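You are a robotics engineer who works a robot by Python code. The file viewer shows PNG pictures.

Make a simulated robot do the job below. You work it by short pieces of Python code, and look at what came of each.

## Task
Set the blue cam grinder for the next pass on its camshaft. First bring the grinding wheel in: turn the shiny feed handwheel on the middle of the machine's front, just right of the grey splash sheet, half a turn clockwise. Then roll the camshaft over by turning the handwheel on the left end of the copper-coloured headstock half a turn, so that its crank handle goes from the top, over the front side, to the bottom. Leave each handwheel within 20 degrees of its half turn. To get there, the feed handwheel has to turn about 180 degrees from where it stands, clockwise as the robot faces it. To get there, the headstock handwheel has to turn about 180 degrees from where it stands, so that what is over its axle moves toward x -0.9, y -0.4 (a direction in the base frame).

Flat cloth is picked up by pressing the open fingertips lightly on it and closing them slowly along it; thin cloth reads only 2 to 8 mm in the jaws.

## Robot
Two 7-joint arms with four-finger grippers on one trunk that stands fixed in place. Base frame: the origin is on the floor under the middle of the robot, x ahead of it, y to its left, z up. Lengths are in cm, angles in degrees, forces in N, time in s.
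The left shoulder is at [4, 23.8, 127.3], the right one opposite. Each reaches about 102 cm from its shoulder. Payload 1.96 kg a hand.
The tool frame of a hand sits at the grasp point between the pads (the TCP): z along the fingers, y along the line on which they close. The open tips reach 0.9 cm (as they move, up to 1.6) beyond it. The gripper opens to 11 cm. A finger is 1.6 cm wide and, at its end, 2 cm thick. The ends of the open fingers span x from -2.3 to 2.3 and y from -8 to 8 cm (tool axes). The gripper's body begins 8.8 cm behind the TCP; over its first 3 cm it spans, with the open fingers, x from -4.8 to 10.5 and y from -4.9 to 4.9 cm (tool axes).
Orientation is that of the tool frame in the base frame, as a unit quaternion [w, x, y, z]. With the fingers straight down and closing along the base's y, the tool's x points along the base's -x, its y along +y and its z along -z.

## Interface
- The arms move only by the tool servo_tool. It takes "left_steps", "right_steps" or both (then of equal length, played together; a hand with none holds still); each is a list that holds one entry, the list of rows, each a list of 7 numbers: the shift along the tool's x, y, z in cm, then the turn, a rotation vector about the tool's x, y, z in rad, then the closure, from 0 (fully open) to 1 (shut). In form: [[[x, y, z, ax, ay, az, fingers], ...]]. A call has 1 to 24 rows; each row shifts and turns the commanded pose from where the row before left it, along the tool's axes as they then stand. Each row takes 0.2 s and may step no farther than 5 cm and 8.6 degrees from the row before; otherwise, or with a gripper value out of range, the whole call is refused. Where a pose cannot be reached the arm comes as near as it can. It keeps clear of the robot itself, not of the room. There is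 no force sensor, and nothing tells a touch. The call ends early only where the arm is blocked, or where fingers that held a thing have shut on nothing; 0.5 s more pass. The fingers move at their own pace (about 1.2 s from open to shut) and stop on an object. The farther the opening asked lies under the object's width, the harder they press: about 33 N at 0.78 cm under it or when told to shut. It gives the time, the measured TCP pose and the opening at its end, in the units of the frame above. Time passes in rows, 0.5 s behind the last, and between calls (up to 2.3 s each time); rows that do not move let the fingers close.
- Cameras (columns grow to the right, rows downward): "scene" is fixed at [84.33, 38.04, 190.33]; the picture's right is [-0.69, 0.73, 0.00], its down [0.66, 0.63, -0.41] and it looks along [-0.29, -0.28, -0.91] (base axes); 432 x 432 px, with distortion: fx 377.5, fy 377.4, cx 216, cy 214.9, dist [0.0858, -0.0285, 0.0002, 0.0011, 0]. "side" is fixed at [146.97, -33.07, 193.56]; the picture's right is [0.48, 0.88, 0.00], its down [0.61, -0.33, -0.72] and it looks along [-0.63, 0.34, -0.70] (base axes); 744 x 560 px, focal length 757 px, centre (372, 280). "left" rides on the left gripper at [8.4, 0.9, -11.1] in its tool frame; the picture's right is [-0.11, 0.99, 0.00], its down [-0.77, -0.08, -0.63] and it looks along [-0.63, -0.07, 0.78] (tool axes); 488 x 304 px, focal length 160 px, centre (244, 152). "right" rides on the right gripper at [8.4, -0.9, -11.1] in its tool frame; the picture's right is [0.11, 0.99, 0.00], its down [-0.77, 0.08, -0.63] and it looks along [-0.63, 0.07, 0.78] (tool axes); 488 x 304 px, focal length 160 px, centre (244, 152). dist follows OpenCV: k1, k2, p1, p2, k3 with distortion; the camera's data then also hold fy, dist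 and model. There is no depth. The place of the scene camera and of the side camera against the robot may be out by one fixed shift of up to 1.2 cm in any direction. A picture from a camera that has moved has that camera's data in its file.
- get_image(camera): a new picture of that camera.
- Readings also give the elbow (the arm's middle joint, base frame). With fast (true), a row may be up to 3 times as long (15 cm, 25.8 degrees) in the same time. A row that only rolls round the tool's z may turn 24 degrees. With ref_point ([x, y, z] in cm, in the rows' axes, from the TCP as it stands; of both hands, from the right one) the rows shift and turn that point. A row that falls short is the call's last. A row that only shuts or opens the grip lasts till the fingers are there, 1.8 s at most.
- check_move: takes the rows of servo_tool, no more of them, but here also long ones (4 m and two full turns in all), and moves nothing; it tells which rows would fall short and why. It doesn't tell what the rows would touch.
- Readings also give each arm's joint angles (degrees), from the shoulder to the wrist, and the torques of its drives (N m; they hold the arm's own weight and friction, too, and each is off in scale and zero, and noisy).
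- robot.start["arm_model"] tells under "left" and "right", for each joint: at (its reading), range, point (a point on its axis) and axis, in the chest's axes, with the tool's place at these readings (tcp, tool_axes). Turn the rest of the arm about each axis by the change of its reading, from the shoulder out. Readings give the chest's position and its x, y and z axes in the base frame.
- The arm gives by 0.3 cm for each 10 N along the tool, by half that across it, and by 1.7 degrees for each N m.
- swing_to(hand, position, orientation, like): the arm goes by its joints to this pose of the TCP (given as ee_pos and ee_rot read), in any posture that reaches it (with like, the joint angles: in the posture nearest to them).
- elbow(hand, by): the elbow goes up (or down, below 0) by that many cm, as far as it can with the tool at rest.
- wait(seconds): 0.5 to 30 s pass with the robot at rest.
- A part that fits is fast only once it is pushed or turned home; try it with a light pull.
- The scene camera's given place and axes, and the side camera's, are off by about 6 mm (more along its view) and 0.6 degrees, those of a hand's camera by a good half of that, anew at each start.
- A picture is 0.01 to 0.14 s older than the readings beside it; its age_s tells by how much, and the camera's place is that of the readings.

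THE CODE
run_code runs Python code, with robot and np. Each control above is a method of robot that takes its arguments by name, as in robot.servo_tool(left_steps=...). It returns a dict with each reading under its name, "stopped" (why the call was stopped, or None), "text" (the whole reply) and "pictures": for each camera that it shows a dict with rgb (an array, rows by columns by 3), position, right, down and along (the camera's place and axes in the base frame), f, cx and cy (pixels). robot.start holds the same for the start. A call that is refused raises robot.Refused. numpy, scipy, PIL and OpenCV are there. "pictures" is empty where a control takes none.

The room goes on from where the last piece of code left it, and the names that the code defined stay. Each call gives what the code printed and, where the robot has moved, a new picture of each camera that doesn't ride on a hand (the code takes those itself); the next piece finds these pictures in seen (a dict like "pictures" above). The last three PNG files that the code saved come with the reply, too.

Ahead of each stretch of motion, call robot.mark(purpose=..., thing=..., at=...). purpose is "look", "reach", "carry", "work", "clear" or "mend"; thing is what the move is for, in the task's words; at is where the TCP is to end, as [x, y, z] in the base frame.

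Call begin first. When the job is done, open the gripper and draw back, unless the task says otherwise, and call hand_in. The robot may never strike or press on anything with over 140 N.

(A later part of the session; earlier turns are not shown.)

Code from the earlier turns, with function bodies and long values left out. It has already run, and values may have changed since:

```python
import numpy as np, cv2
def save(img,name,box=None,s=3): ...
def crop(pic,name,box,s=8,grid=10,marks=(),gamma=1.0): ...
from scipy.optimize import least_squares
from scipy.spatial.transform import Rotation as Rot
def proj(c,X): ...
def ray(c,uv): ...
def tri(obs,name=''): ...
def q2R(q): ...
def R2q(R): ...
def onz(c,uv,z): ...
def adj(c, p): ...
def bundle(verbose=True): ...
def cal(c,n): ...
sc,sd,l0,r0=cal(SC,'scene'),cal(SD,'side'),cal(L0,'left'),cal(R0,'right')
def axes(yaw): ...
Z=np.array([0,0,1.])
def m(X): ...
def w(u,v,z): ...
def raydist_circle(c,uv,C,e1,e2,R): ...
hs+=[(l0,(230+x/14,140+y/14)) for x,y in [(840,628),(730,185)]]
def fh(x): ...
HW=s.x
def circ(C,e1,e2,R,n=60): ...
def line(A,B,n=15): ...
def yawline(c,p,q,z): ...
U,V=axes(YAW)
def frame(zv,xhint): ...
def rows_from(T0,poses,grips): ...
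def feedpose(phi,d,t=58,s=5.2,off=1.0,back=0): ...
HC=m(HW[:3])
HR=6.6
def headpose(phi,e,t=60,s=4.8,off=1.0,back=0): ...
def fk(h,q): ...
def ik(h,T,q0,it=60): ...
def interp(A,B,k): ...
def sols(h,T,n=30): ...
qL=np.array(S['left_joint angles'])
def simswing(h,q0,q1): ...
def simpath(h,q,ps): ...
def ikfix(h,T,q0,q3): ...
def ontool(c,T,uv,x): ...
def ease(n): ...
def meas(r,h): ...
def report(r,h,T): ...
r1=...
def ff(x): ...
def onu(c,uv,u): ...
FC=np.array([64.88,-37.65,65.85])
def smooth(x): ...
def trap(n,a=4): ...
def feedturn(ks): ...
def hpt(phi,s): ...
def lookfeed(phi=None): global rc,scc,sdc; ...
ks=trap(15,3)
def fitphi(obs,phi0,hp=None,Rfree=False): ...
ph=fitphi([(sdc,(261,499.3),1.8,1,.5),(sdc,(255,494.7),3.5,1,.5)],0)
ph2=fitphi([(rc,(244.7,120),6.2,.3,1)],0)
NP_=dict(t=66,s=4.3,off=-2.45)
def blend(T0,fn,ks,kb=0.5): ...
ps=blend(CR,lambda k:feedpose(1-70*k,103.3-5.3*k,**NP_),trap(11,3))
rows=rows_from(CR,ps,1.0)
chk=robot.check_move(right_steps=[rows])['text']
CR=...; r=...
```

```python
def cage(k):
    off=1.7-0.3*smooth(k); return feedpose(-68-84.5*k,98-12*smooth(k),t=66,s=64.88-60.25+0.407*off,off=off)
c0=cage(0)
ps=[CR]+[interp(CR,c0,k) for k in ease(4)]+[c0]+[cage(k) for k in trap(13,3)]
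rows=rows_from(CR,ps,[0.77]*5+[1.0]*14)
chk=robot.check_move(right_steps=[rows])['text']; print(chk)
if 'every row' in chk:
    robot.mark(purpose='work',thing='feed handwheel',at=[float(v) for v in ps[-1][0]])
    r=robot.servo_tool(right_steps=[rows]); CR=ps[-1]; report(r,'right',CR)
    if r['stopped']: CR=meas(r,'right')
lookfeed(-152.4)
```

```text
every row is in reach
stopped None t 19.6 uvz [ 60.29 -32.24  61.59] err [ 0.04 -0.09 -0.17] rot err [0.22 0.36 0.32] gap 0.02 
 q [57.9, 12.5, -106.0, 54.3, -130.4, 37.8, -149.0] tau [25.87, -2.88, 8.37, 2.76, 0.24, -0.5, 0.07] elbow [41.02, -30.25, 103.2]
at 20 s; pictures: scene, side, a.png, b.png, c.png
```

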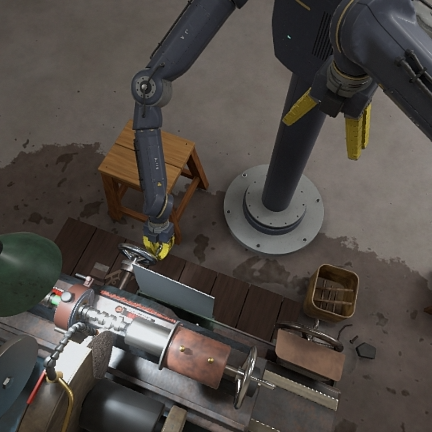

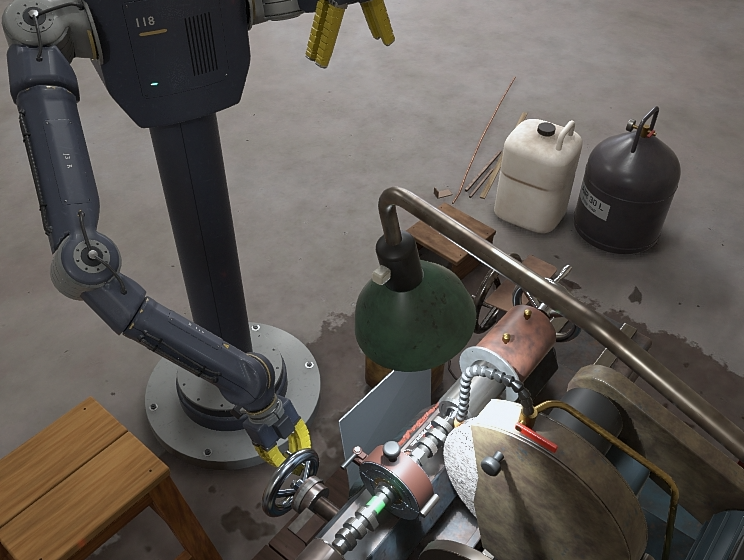

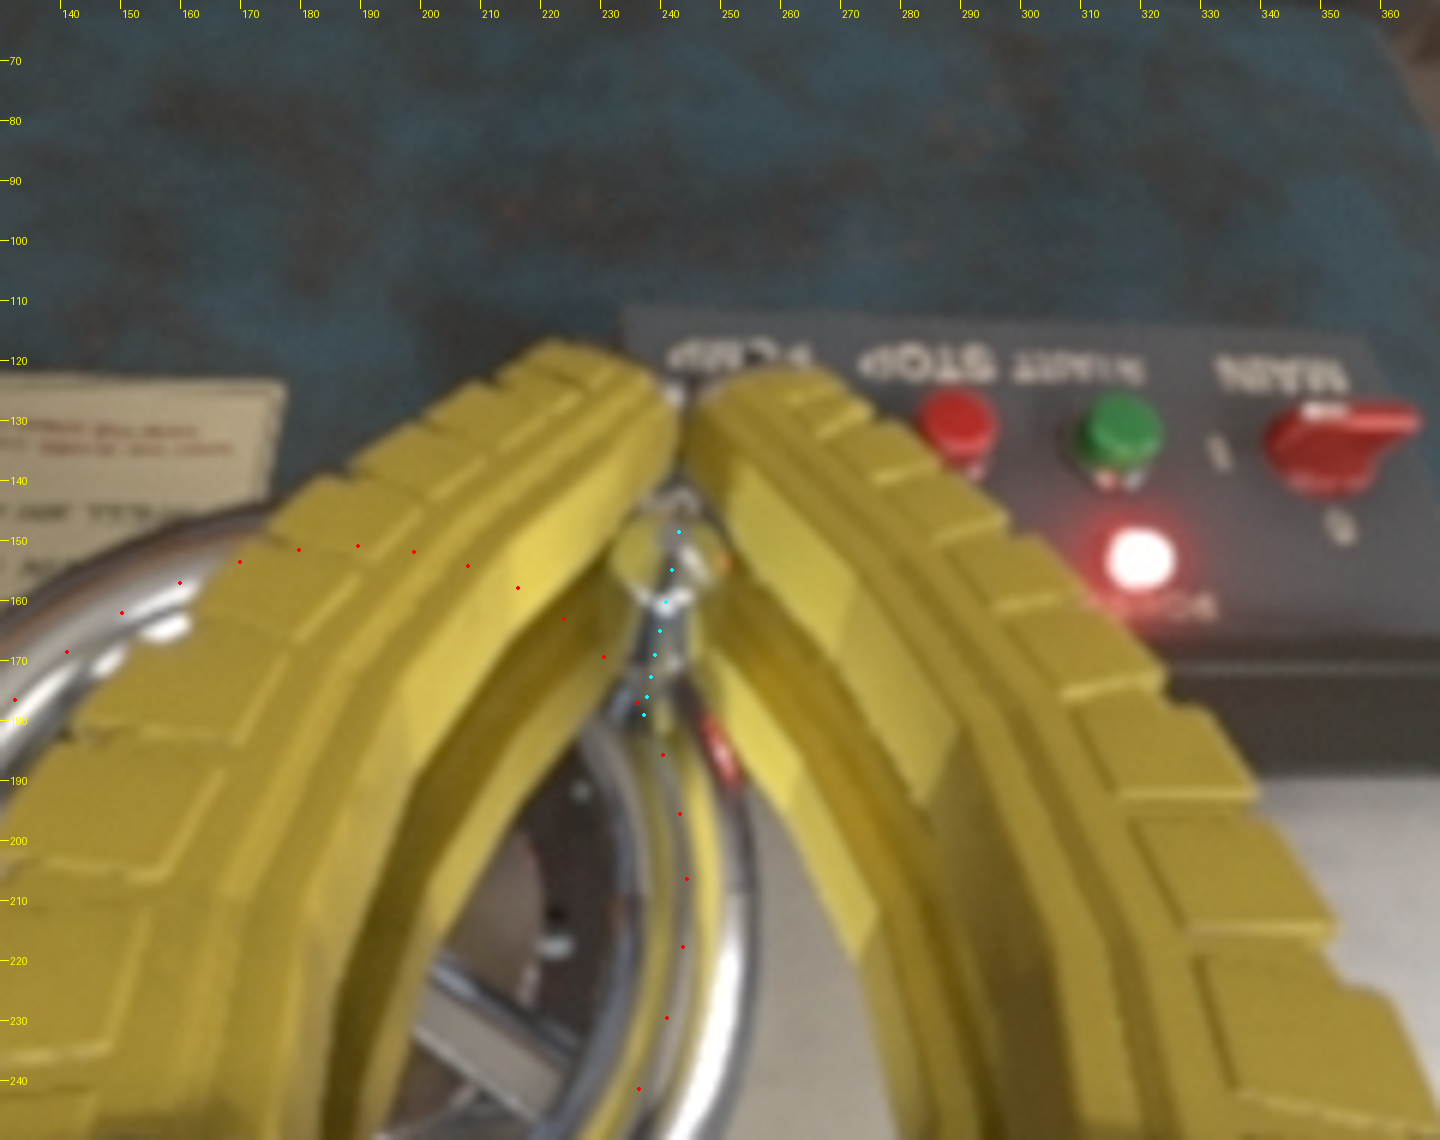

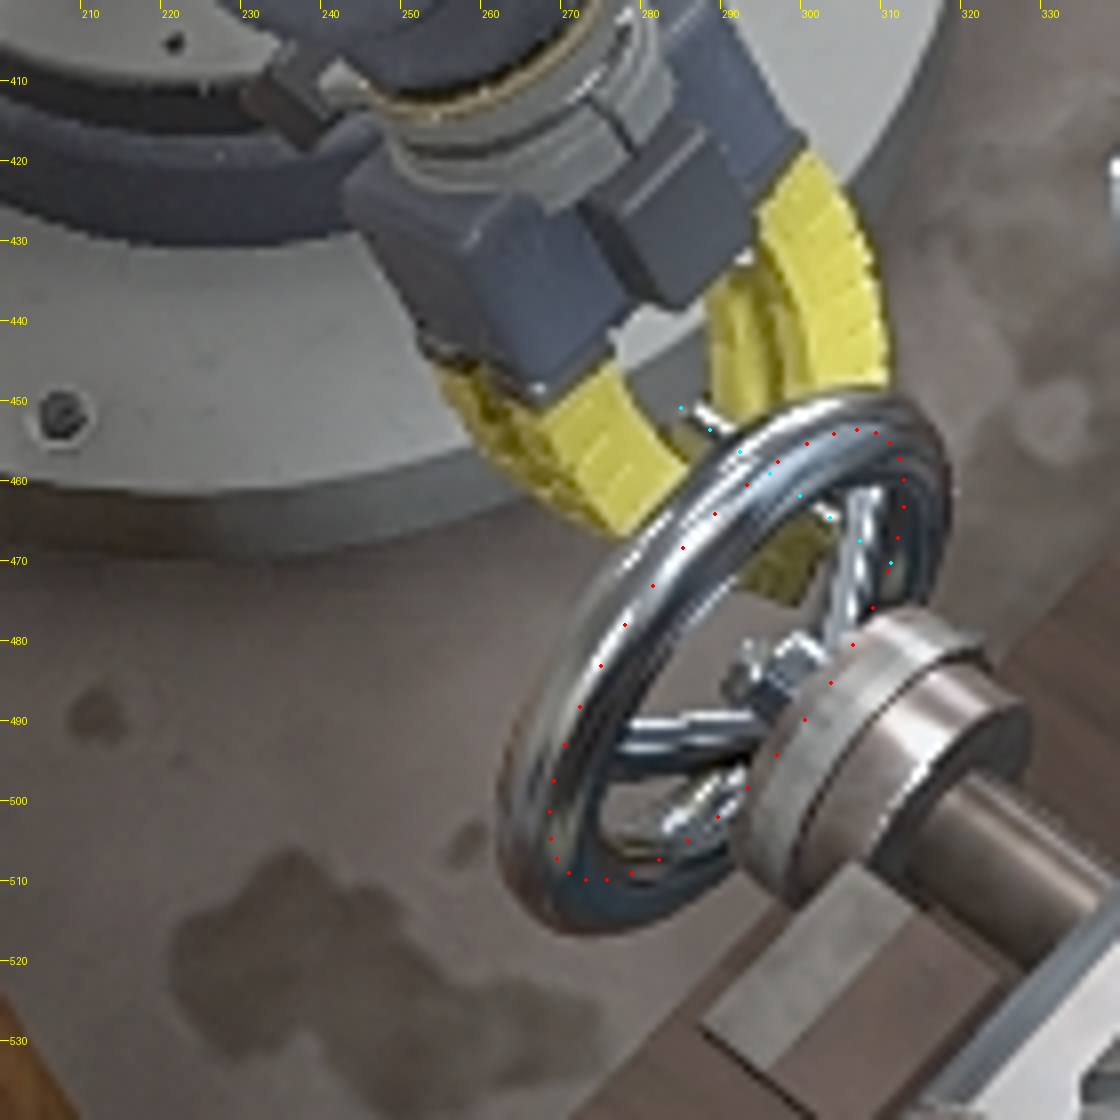

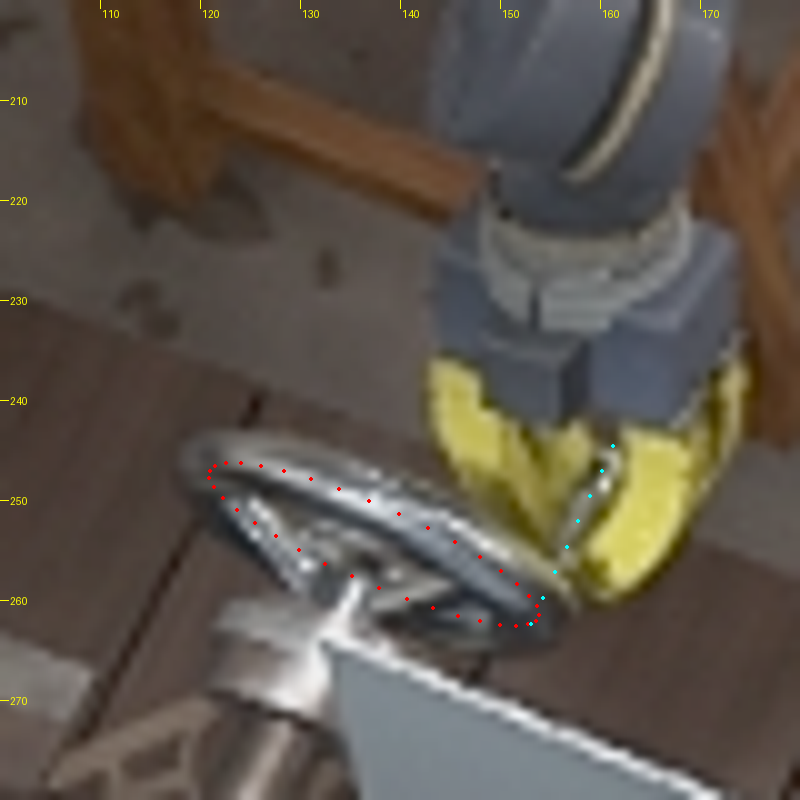

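```python
away=(CR[0]-CR[1][:,2]*20-3*U,CR[1])
ks=ease(9)
ps=[CR]+[interp(CR,away,k) for k in ks]
rows=rows_from(CR,ps,[0.7]+list(0.7*(1-np.linspace(0,1,10)[1:])))
chk=robot.check_move(right_steps=[rows])['text']; print(chk)
if 'every row' in chk:
    robot.mark(purpose='clear',thing='feed handwheel',at=[float(v) for v in away[0]])
    r=robot.servo_tool(right_steps=[rows]); CR=away; report(r,'right',CR)
    if r['stopped']: CR=meas(r,'right')
lookfeed(-152.4)
crop(rc,'a.png',(150,20,330,140),8,gamma=0.8,marks=[(proj(rc,circ(w(*FC),V,Z,6.1,36)),'red'),(proj(rc,np.array([hpt(-152.4,s) for s in range(8)])),'cyan')])
HP=dict(t=66,s=4.5-2.4*0.407,off=-2.4)
pre=headpose(90,80,back=8,**HP)
q1,e=ik('left',pre,[85,45,-95,55,-102,70,107]); print(q1,e); simswing('left',qL,q1)
simpath('left',q1,[headpose(90-180*k,90-35*smooth((k-0.15)/0.85),**HP) for k in np.linspace(0,1,9)]+[headpose(-90,55,back=15,**HP)]);
```

```text
every row is in reach
stopped None t 22.6 uvz [ 49.01 -33.43  79.79] err [-0.1  -0.   -0.19] rot err [-0.07 -0.05  0.23] gap 10.96 
 q [72.0, 34.8, -107.2, 104.6, -150.8, 61.2, -131.0] tau [23.65, 2.34, 10.15, 1.48, -0.33, -0.36, 0.03] elbow [40.01, -46.65, 114.38]
[ 92.48  53.8  -93.3   62.53 -95.24  81.89  93.01] 2.2880752373138188e-05
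0.0 tcp [ 39.  22. 130.] uvz [ 44.   6. 130.] z [-0. -0. -1.] x [-0.99 -0.15  0.  ] wrist [ 39.  22. 153.] elbow [ 34.  54. 139.]
0.12 tcp [ 44.  22. 129.] uvz [ 49.   3. 129.] z [-0.04 -0.11 -0.99] x [-0.75 -0.66  0.1 ] wrist [ 44.  24. 152.] elbow [ 34.  54. 138.]
0.25 tcp [ 49.  23. 128.] uvz [ 54.   2. 128.] z [-0.05 -0.21 -0.98] x [-0.25 -0.94  0.21] wrist [ 50.  27. 150.] elbow [ 34.  55. 137.]
0.38 tcp [ 54.  24. 126.] uvz [ 59.   1. 126.] z [-0.04 -0.29 -0.96] x [ 0.34 -0.9   0.26] wrist [ 55.  31. 148.] elbow [ 34.  55. 135.]
0.5 tcp [ 59.  27. 123.] uvz [ 65.   1. 123.] z [ 0.   -0.36 -0.93] x [ 0.82 -0.53  0.21] wrist [ 59.  35. 144.] elbow [ 34.  56. 134.]
0.62 tcp [ 64.  30. 120.] uvz [ 71.   3. 120.] z [ 0.06 -0.4  -0.92] x [1.   0.04 0.05] wrist [ 63.  39. 141.] elbow [ 34.  56. 132.]
0.75 tcp [ 69.  35. 116.] uvz [ 77.   6. 116.] z [ 0.14 -0.4  -0.9 ] x [ 0.8   0.58 -0.14] wrist [ 65.  45. 137.] elbow [ 34.  57. 131.]
0.88 tcp [ 72.  41. 112.] uvz [ 82.  10. 112.] z [ 0.22 -0.38 -0.9 ] x [ 0.3  0.9 -0.3] wrist [ 67.  50. 132.] elbow [ 33.  57. 130.]
1.0 tcp [ 74.  49. 108.] uvz [ 87.  16. 108.] z [ 0.3  -0.31 -0.9 ] x [-0.29  0.87 -0.4 ] wrist [ 67.  56. 128.] elbow [ 33.  58. 128.]
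[ 87.  41. -95.  40. -89.  90.  81.] 0.0 [ 39.  51. 125.]
[ 86.  47. -95.  52. -90.  86.  89.] 0.0 [ 37.  54. 125.]
[ 85.  50. -94.  61. -91.  80.  95.] 0.0 [ 35.  56. 124.]
[ 82.  54. -93.  71. -94.  71. 103.] 0.0 [ 32.  58. 123.]
[ 79.  57. -93.  78. -99.  60. 111.] 0.0 [ 30.  59. 122.]
[  76.   59.  -93.   82. -105.   50.  118.] 0.0 [ 29.  60. 121.]
[  72.   58.  -93.   83. -113.   41.  125.] 0.0 [ 29.  60. 119.]
[  70.   57.  -92.   80. -117.   34.  129.] 0.0 [ 29.  59. 118.]
[  69.   55.  -92.   74. -114.   32.  125.] 0.0 [ 30.  58. 117.]
[  78.   72.  -92.   99. -122.   43.  131.] 0.0 [ 21.  65. 123.]
at 23 s; pictures: scene, side, b.png, c.png, a.png
```

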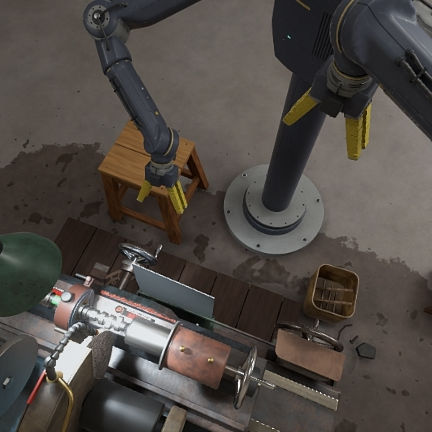

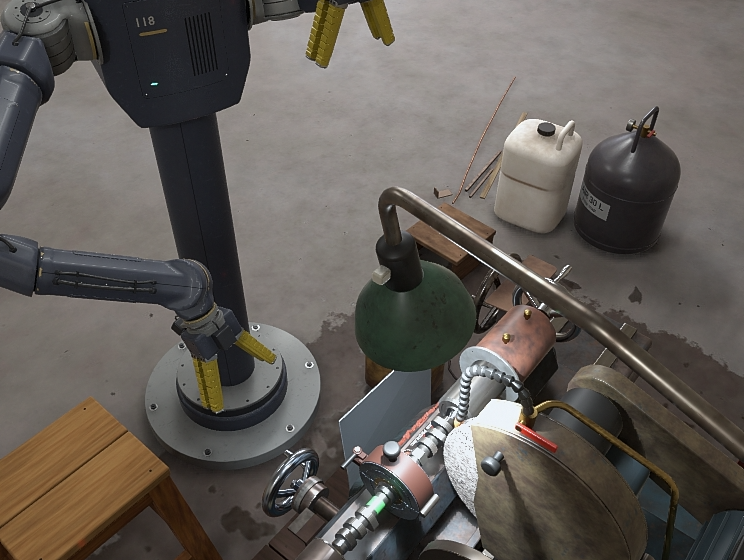

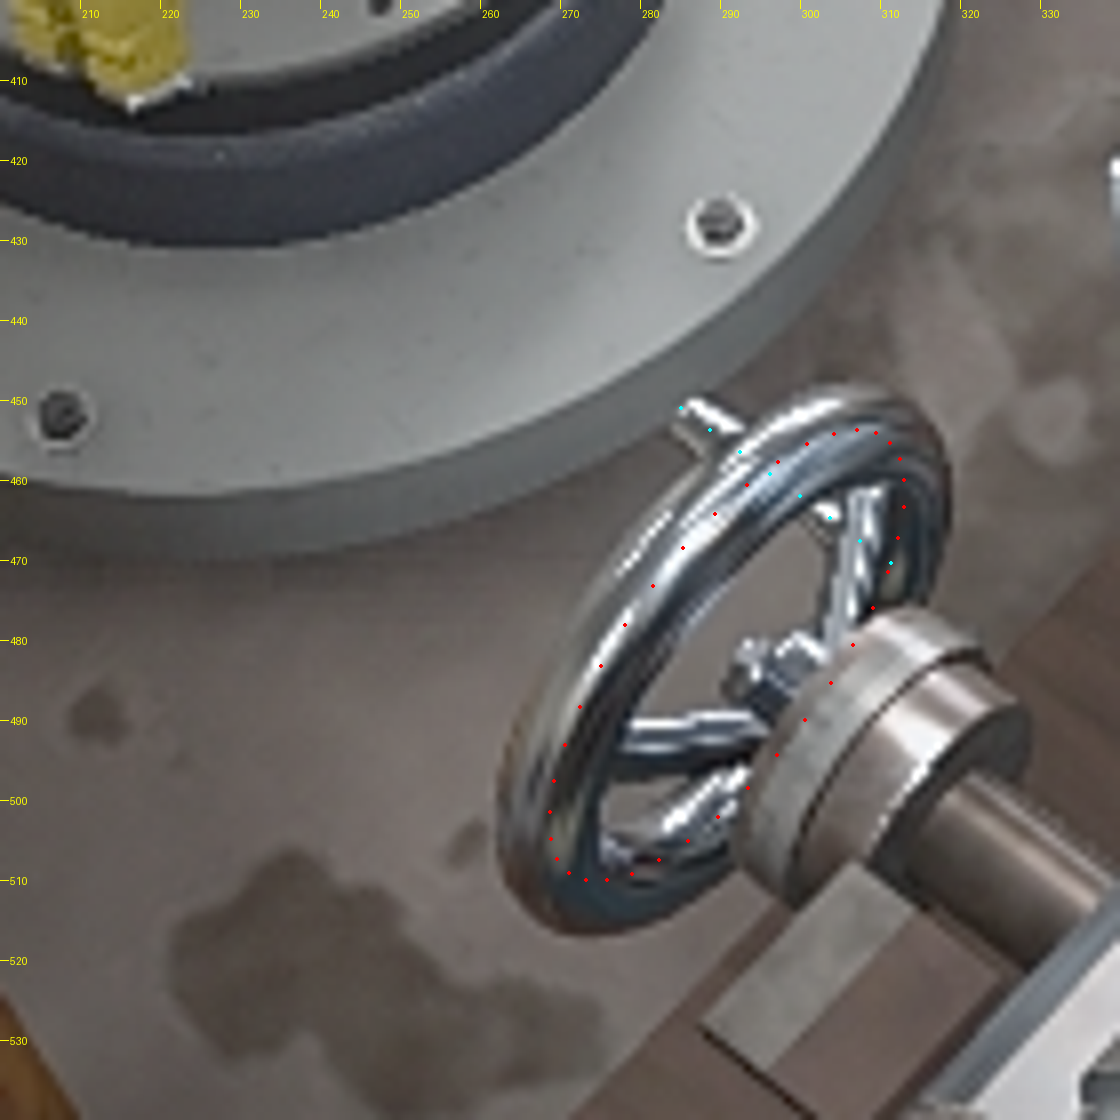

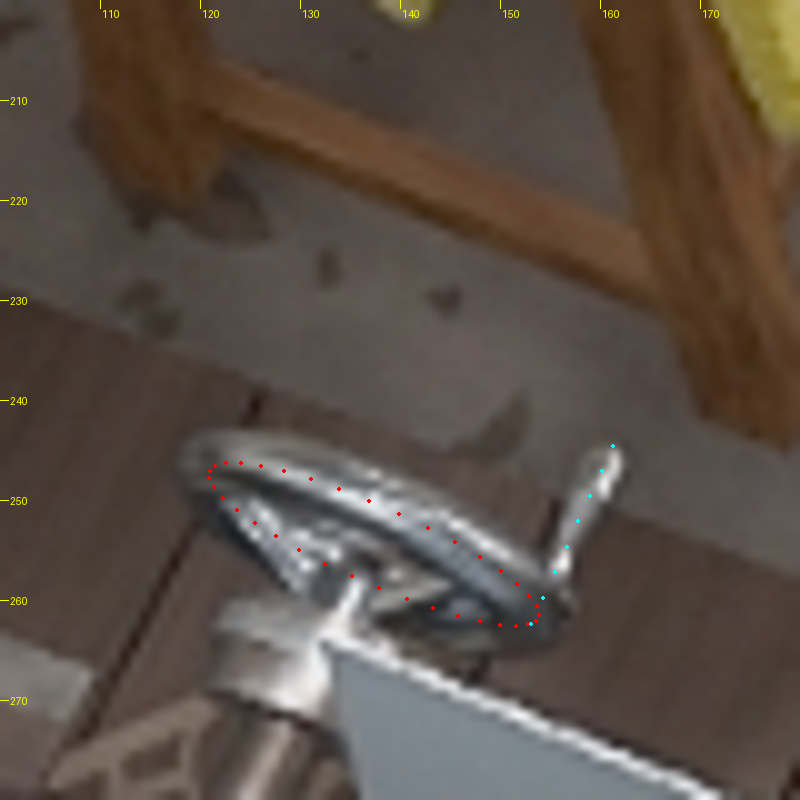

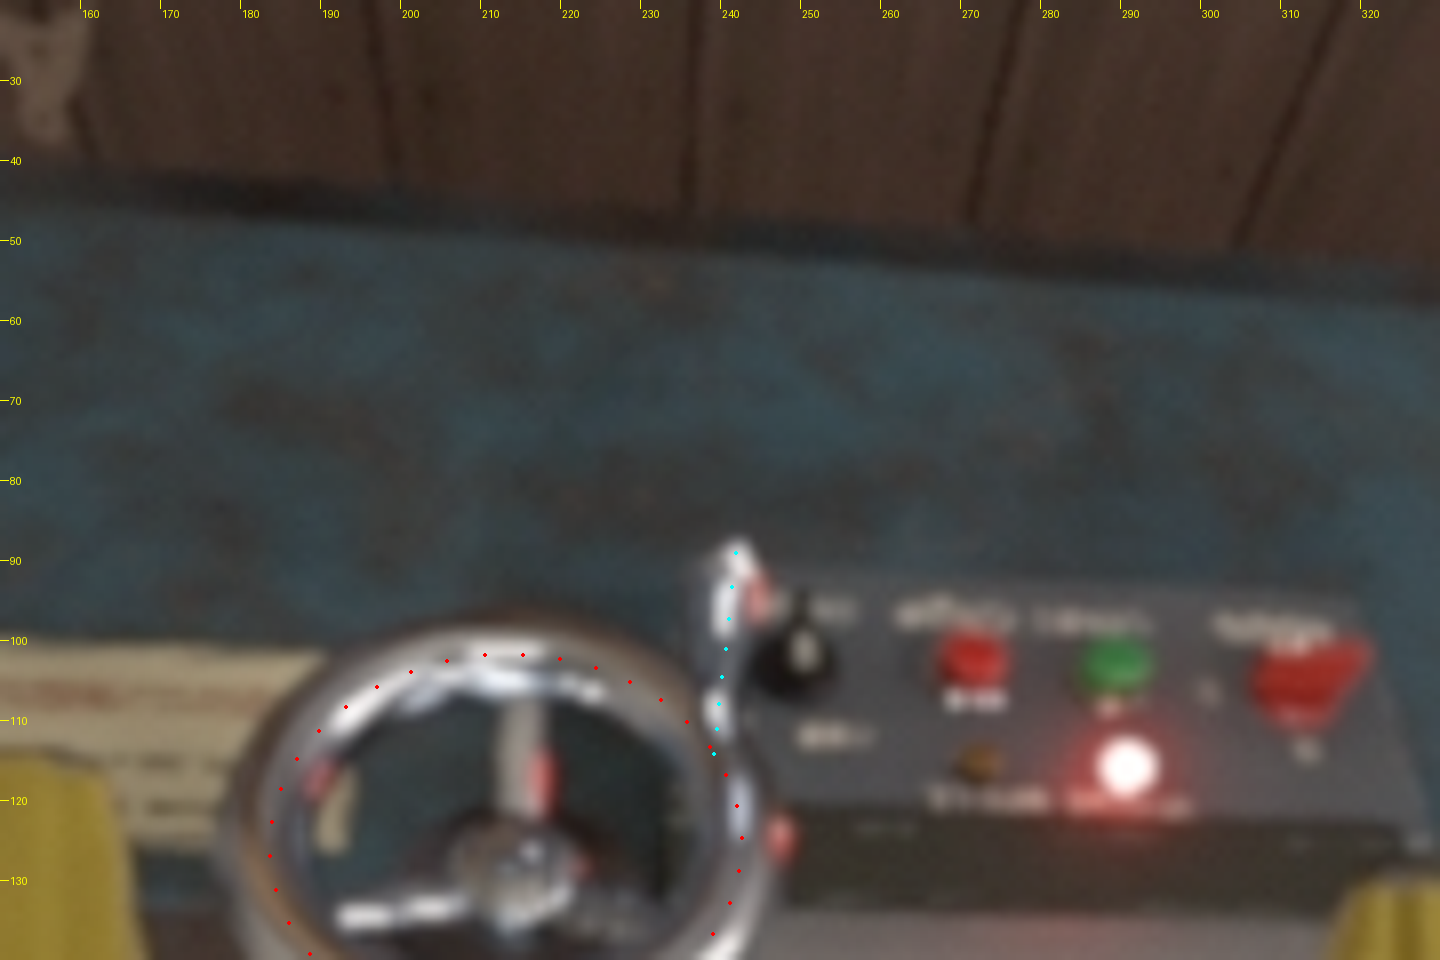

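```python
print('feed now',fitphi([(rc,(241.3,92.5),6.2,.3,1),(sdc,(287,453.2),6.2,.5,.5),(sdc,(302.5,465),2,1,.5)],-150))
pre=headpose(90,86,back=10,**HP)
q1,e=ik('left',pre,[92,52,-93,58,-95,85,90]); print(q1,e,m(pre[0]))
robot.mark(purpose='reach',thing='crank handle of the headstock handwheel',at=[float(v) for v in headpose(90,90,**HP)[0]])
r=robot.swing_to(hand='left',position=[float(v) for v in pre[0]],orientation=[float(v) for v in R2q(pre[1])],like=[float(v) for v in q1])
CL=pre; report(r,'left',CL); print(r['text'][:300])
def hpt2(phi,s): return w(*HC)+HR*(-U*np.cos(np.radians(phi))+Z*np.sin(np.radians(phi)))+s*V
def lookhead(phi,box=(150,50,340,210)):
    global lc,sdc,scc
    lc=cal(robot.get_image(camera='left')['pictures']['left'],'left'); sdc=cal(robot.get_image(camera='side')['pictures']['side'],'side'); scc=cal(robot.get_image(camera='scene')['pictures']['scene'],'scene')
    mk=lambda c:[(proj(c,circ(w(*HC),U,Z,6.35,36)),'red'),(proj(c,w(*HC)),'lime'),(proj(c,np.array([hpt2(phi,s) for s in range(7)])),'cyan')]
    crop(lc,'a.png',box,7,gamma=0.8,marks=mk(lc))
    crop(sdc,'b.png',(480,170,640,360),6,gamma=0.7,marks=mk(sdc))
    crop(lc,'c.png',(0,0,488,304),3,20,gamma=0.7)
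lookhead(90)
```

```text
phi [-150.73    6.12    6.42    2.23] res [-0.18 -0.23 -0.02  0.19  0.23 -0.27 -0.27  0.44  0.23]
feed now -150.72554866525064
[ 94.71  49.29 -94.77  50.93 -94.1   93.01  83.86] 0.00014627334551325206 [ 88.13  16.52 109.64]
stopped None t 28.3 uvz [ 88.28  16.56 109.6 ] err [ 0.15  0.04 -0.04] rot err [ 0.31  0.09 -0.01] gap 11.01 
 q [94.5, 49.1, -94.2, 50.4, -94.7, 93.8, 83.3] tau [32.29, -2.38, 9.78, -0.12, 0.27, -0.02, 0.0] elbow [35.46, 55.03, 129.72]
time_s: 28.3
left_ee_pos: [74.79, 49.74, 109.6]
left_ee_rot: [0.19, 0.546, 0.811, -0.088]
left_finger_gap: 11.01
left_joint angles: [94.5, 49.1, -94.2, 50.4, -94.7, 93.8, 83.3]
left_joint torques: [32.29, -2.38, 9.78, -0.12, 0.27, -0.02, 0.0]
left_elbow: [35.46, 55.03, 129.72]
right_ee_pos: [58.19,
at 28 s; pictures: scene, side, a.png, b.png, c.png
```

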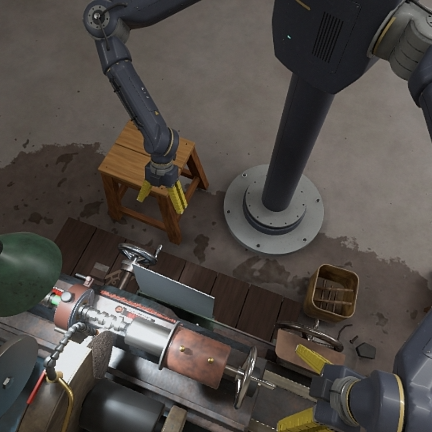

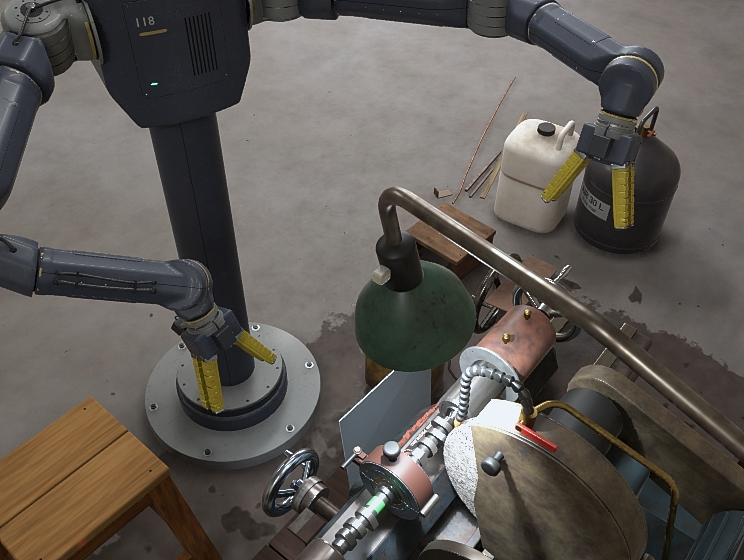

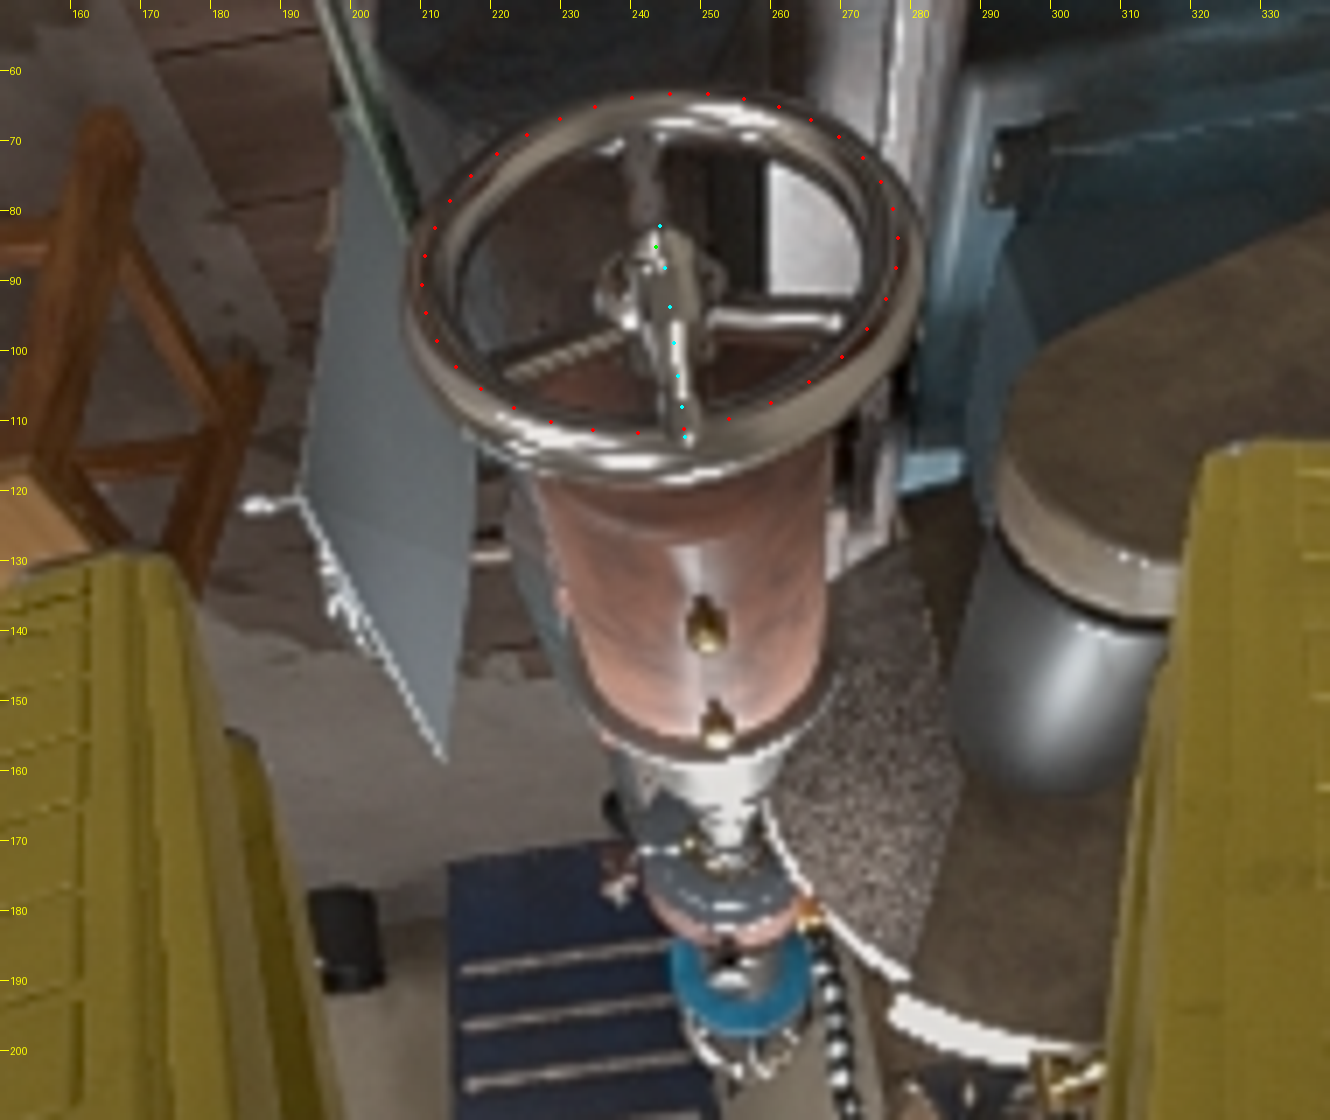

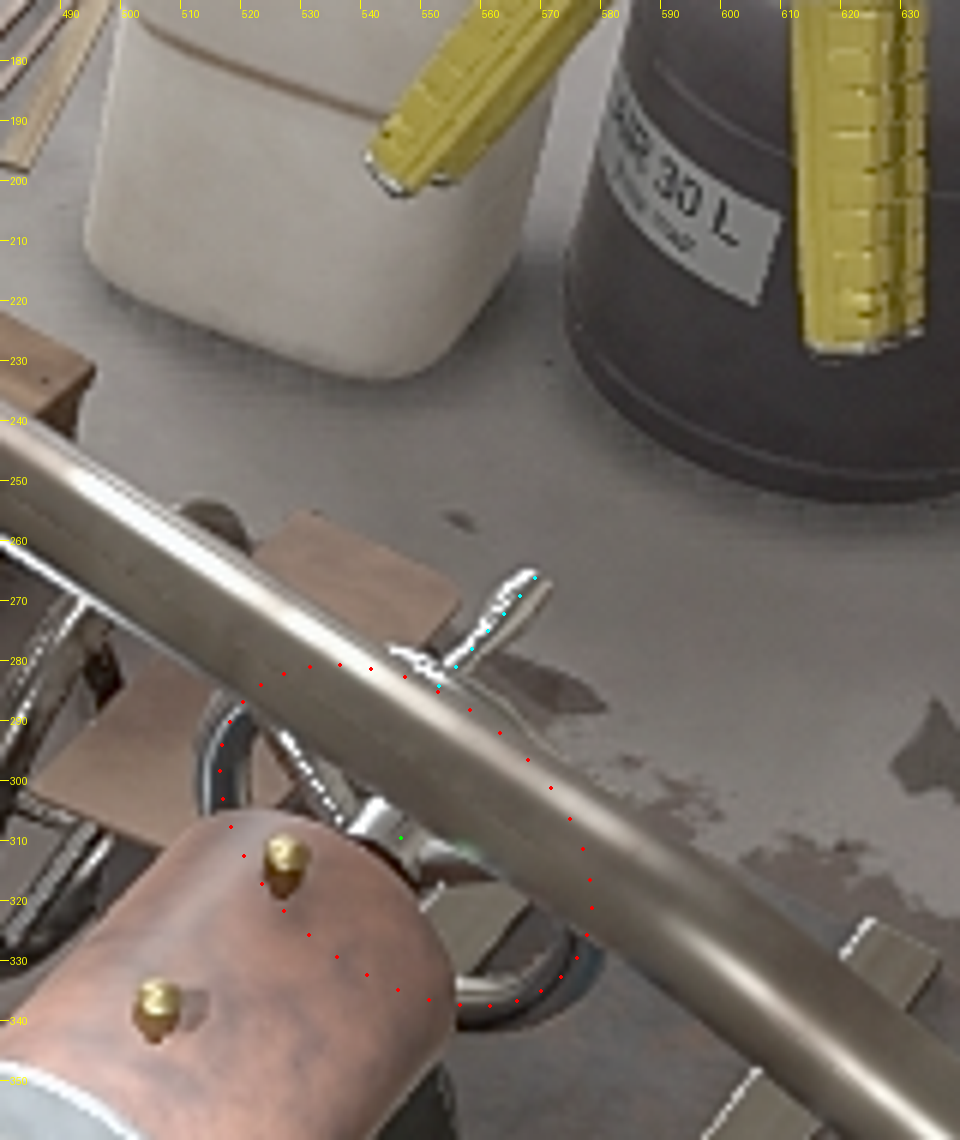

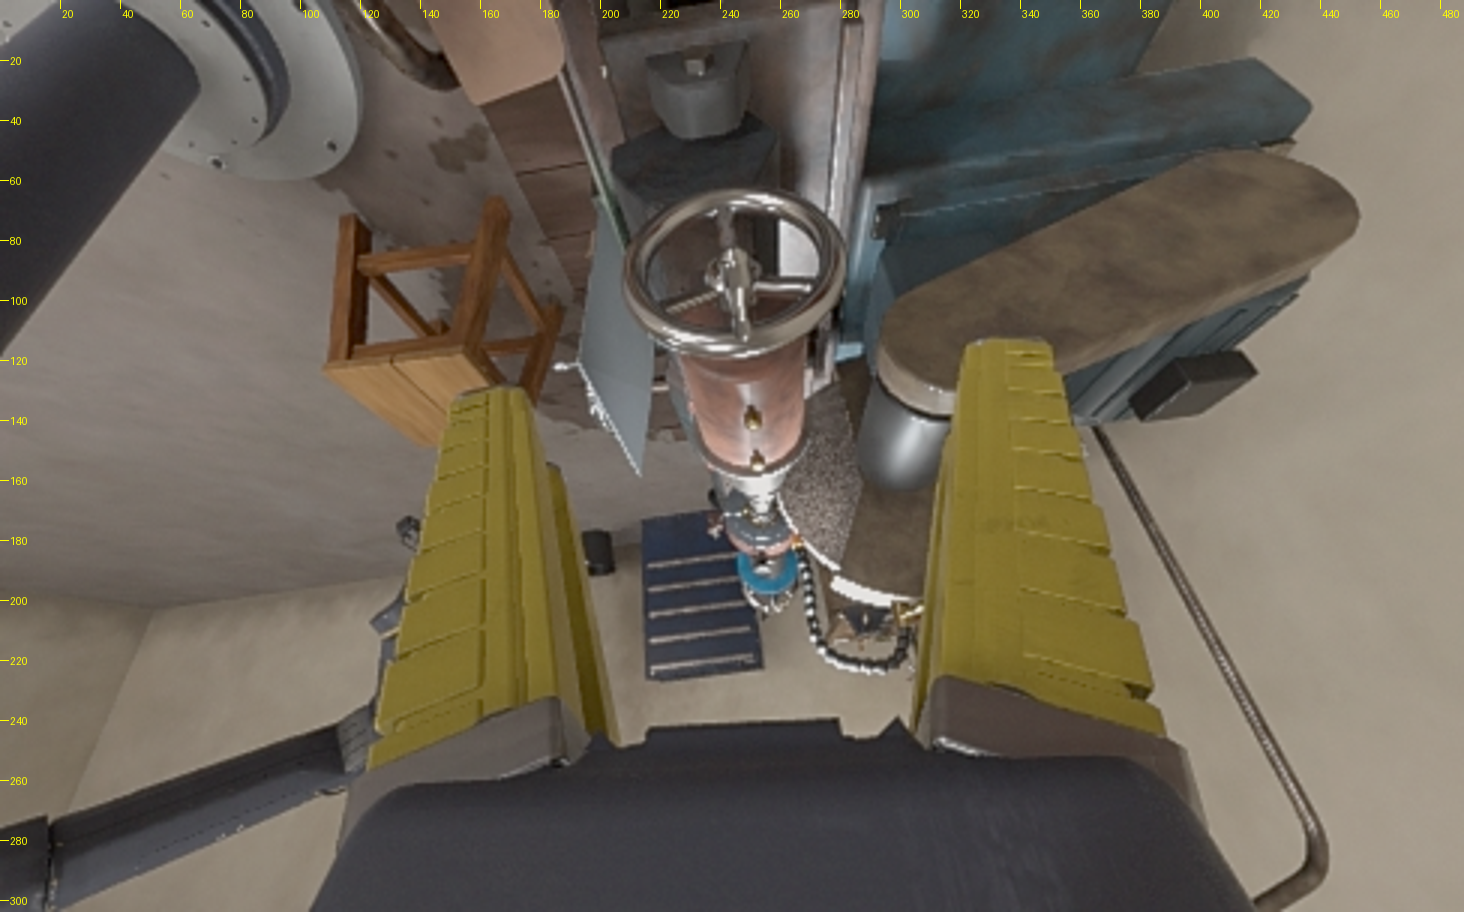

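```python
l1=lc
hs2=hs[:10]+hs[10:20]+[(l1,(150+x/7,50+y/7)) for x,y in [(405,290),(430,205),(500,145),(600,101),(700,88),(800,105),(880,160),(924,260),(912,350),(850,425),(760,472),(660,486),(560,474),(470,425),(420,360),(457,290),(520,190),(700,140),(820,180),(862,265),(800,370),(570,402),(490,365)]]
def fh(x): return [raydist_circle(c,uv,x[:3],U,Z,x[3])-x[4] for c,uv in hs2]
s=least_squares(fh,HW[:5],diff_step=1e-4,loss='soft_l1',f_scale=.1); print('head',s.x.round(2),m(s.x[:3]).round(2),np.round(s.fun,2)); HW2=s.x
print('old',HC)
print(m(tri([(sc,(272,386.5)),(sd,(568.3,267.8)),(l1,(245,86.5))],'tip sphere')))
print(m(tri([(sc,(251,378.3)),(sd,(556,281.5)),(l1,(247,110.5))],'base')))
print(m(tri([(sc,(210.7,360.3)),(sd,(527.5,312.7)),(l1,(251,140.3))],'o2')))
print(m(tri([(sc,(182.3,348.7)),(sd,(506.3,336.7)),(l1,(252.6,154.7))],'o1')))
print(m(tri([(sc,(258,383.5)),(l1,(232,22))],'bolt')))
print(m(tri([(sc,(278.5,328.8)),(l1,(160,35))],'tray')))
print(m(tri([(sc,(214.7,298)),(l1,(213.5,158.7))],'sheet')))
T=meas(r,'left')
for sy,uv in ((-1,(544.5,200)),(1,(619,228.5))): print(proj(sdc,T[0]+T[1]@np.array([-2.14,sy*7.24,.53])),uv)
```

```text
head [78.91 41.91 92.21  6.29  0.81] [89.01  7.75 92.21] [ 0.17 -0.02  0.15  0.17  0.2   0.05 -0.03 -0.2  -0.3  -0.31 -0.03  0.05
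  0.14  0.17  0.01  0.11  0.27  0.22  0.15  0.01 -0.15 -0.02 -0.2  -0.23
 -0.22 -0.21 -0.31 -0.28  0.05  0.17  0.16  0.04 -0.02 -0.16 -0.2  -0.11
 -0.17 -0.07  0.04  0.23 -0.01  0.12  0.  ]
old [88.92  7.95 91.73]
tip sphere [76.66 47.11 98.47] [[-0.2, -0.1], [-0.1, -0.2], [0.2, -0.3]]
[88.97 13.41 98.47]
base [78.52 42.75 98.54] [[0.2, -0.6], [-0.3, -0.1], [1.0, -0.2]]
[88.98  8.68 98.54]
o2 [82.2  33.81 98.33] [[-0.2, -0.1], [0.1, -0.2], [-0.0, -0.1]]
[88.88 -1.   98.33]
o1 [84.94 27.37 98.34] [[-0.3, -0.2], [0.1, -0.4], [0.1, -0.3]]
[88.88 -7.99 98.34]
bolt [76.74 45.93 78.19] [[0.1, -0.5], [0.6, -0.2]]
[88.58 12.29 78.19]
tray [62.91 41.   80.17] [[-0.6, 0.7], [-1.5, -0.2]]
[73.93 13.16 80.17]
sheet [73.47 25.49 99.5 ] [[-3.8, 6.7], [-7.4, 1.7]]
[77.59 -5.24 99.5 ]
[[542.74 200.03]] (544.5, 200)
[[619.2  229.62]] (619, 228.5)
at 28 s; pictures: none, as the robot has not moved
```

```python
hl=hs2[20:]
def fh(x): return [raydist_circle(c,uv,w(*x[:3]),U,Z,x[3])-x[4] for c,uv in hl]+[0.4*(raydist_circle(c,uv,w(*x[:3]),U,Z,x[3])-x[5]) for c,uv in hs2[:20]]
s=least_squares(fh,[89,7.9,92.1,6.3,.75,.85],diff_step=1e-4,loss='soft_l1',f_scale=.1); print('head',s.x,np.round(s.fun,2))
print(m(tri([(sc,(240,374.8)),(sd,(542.5,312.5)),(l1,(244,91))],'hub')))
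print(m(tri([(sc,(55.5,299.5)),(sd,(375.5,505)),(r0,(221.5,203))],'green')))
C=w(*s.x[:3])
crop(l1,'a.png',(200,55,290,125),14,gamma=0.7,marks=[(proj(l1,circ(C,U,Z,s.x[3])),'red'),(proj(l1,line(C,C-3*V,4)),'lime')])
crop(sd,'b.png',(500,255,595,350),12,gamma=0.7,marks=[(proj(sd,circ(C,U,Z,s.x[3])),'red'),(proj(sd,line(C,C-3*V,4)),'lime')])
```

```text
head [88.99  7.71 92.25  6.22  0.74  0.91] [-0.03  0.12 -0.05 -0.07 -0.05 -0.03 -0.14 -0.12  0.17  0.25  0.23  0.1
  0.04 -0.09 -0.11 -0.1  -0.18 -0.1   0.    0.21  0.04  0.2   0.07  0.04
 -0.03  0.04  0.04  0.06 -0.   -0.01 -0.12 -0.17 -0.17 -0.04 -0.01  0.03
  0.04 -0.04  0.04  0.11  0.08  0.05 -0.08]
hub [79.22 40.79 91.85] [[0.7, -0.6], [0.6, 0.8], [0.2, 0.5]]
[88.86  6.6  91.85]
green [98.85 -4.93 92.57] [[0.3, 0.7], [0.4, -1.1], [-0.6, -0.1]]
[ 89.06 -43.16  92.57]
at 28 s; pictures: a.png, b.png
```

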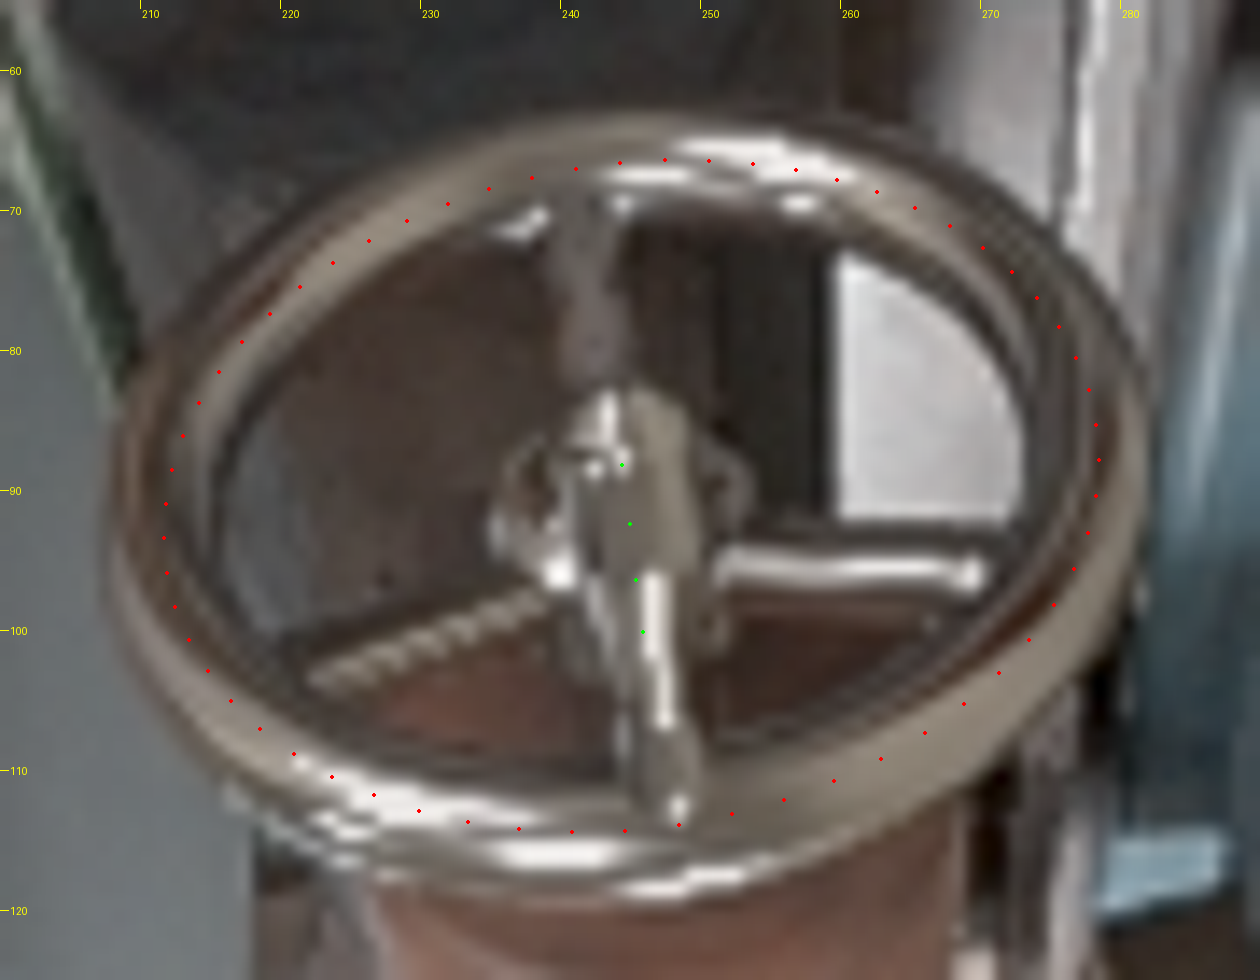

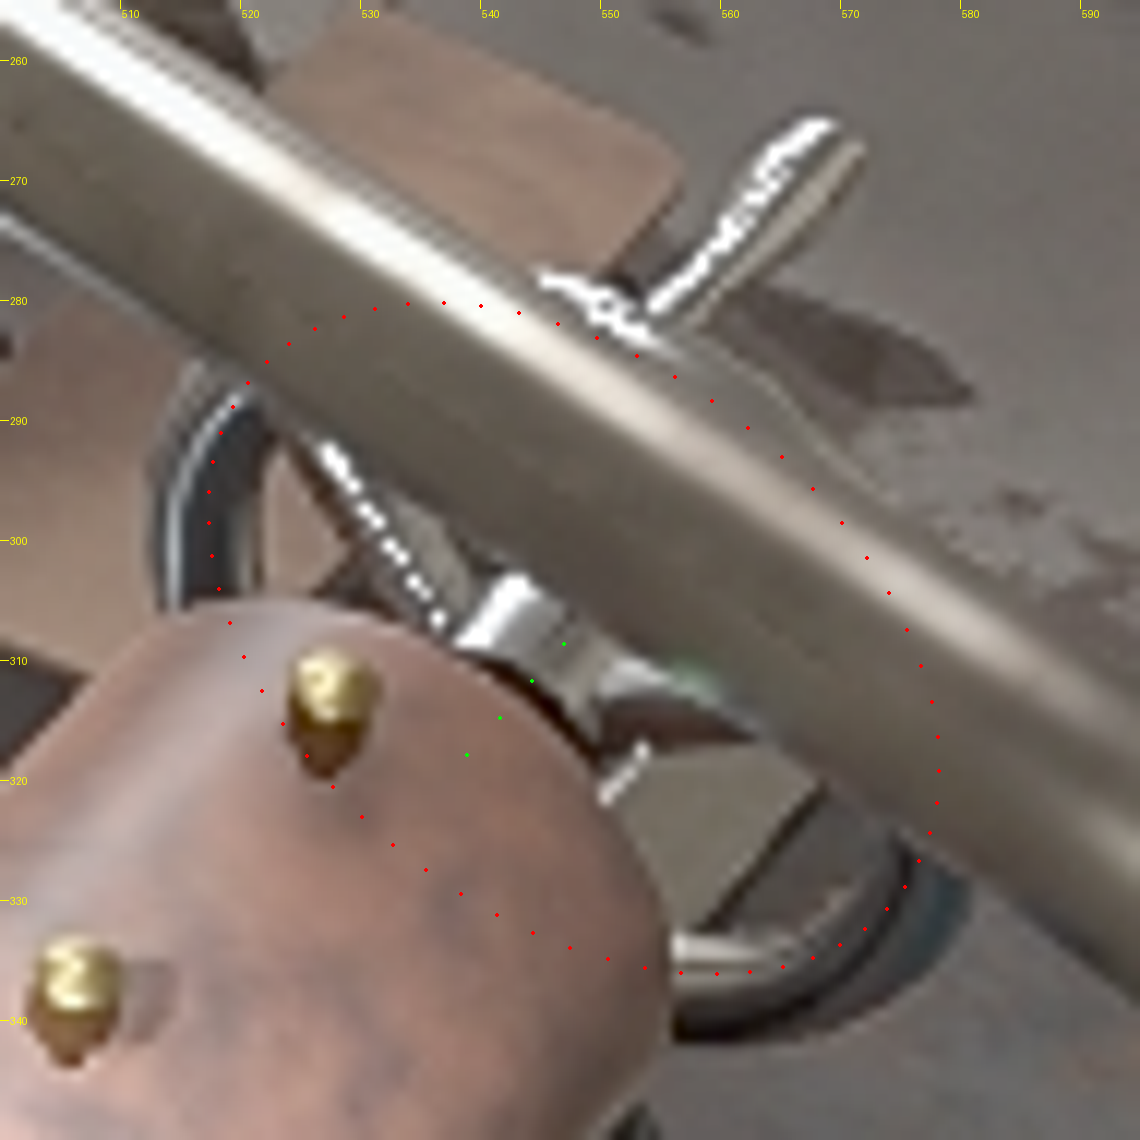

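```python
HC=np.array([88.95,7.8,92.2]); HR=6.28
HP=dict(t=66,s=3.72,off=-2.38)
def headturn(k): return headpose(90-180*k,90-35*smooth((k-0.15)/0.85),**HP)
g=headturn(0)
ks=ease(10)
rows=rows_from(CL,[interp(CL,g,k) for k in ks],1.0)
chk=robot.check_move(left_steps=[rows+rows_from(g,[headturn(k) for k in np.linspace(0,1,13)[1:]]+[headpose(-90,55,back=20,**HP)],1.0)])['text']; print(chk)
if 'every row' in chk:
    robot.mark(purpose='reach',thing='crank handle of the headstock handwheel',at=[float(v) for v in g[0]])
    r=robot.servo_tool(left_steps=[rows]); CL=g; report(r,'left',CL)
    if r['stopped']: CL=meas(r,'left')
lookhead(90,(170,70,330,210))
```

```text
every row is in reach
stopped None t 30.7 uvz [ 88.91  12.58 100.88] err [-0.04  0.09  0.23] rot err [ 0.04 -0.15 -0.21] gap 0.0 
 q [86.2, 41.7, -92.8, 40.3, -91.5, 90.8, 80.9] tau [35.01, 0.74, 8.44, -0.14, 0.3, -0.01, 0.06] elbow [39.11, 50.87, 124.87]
at 31 s; pictures: scene, side, a.png, b.png, c.png
```

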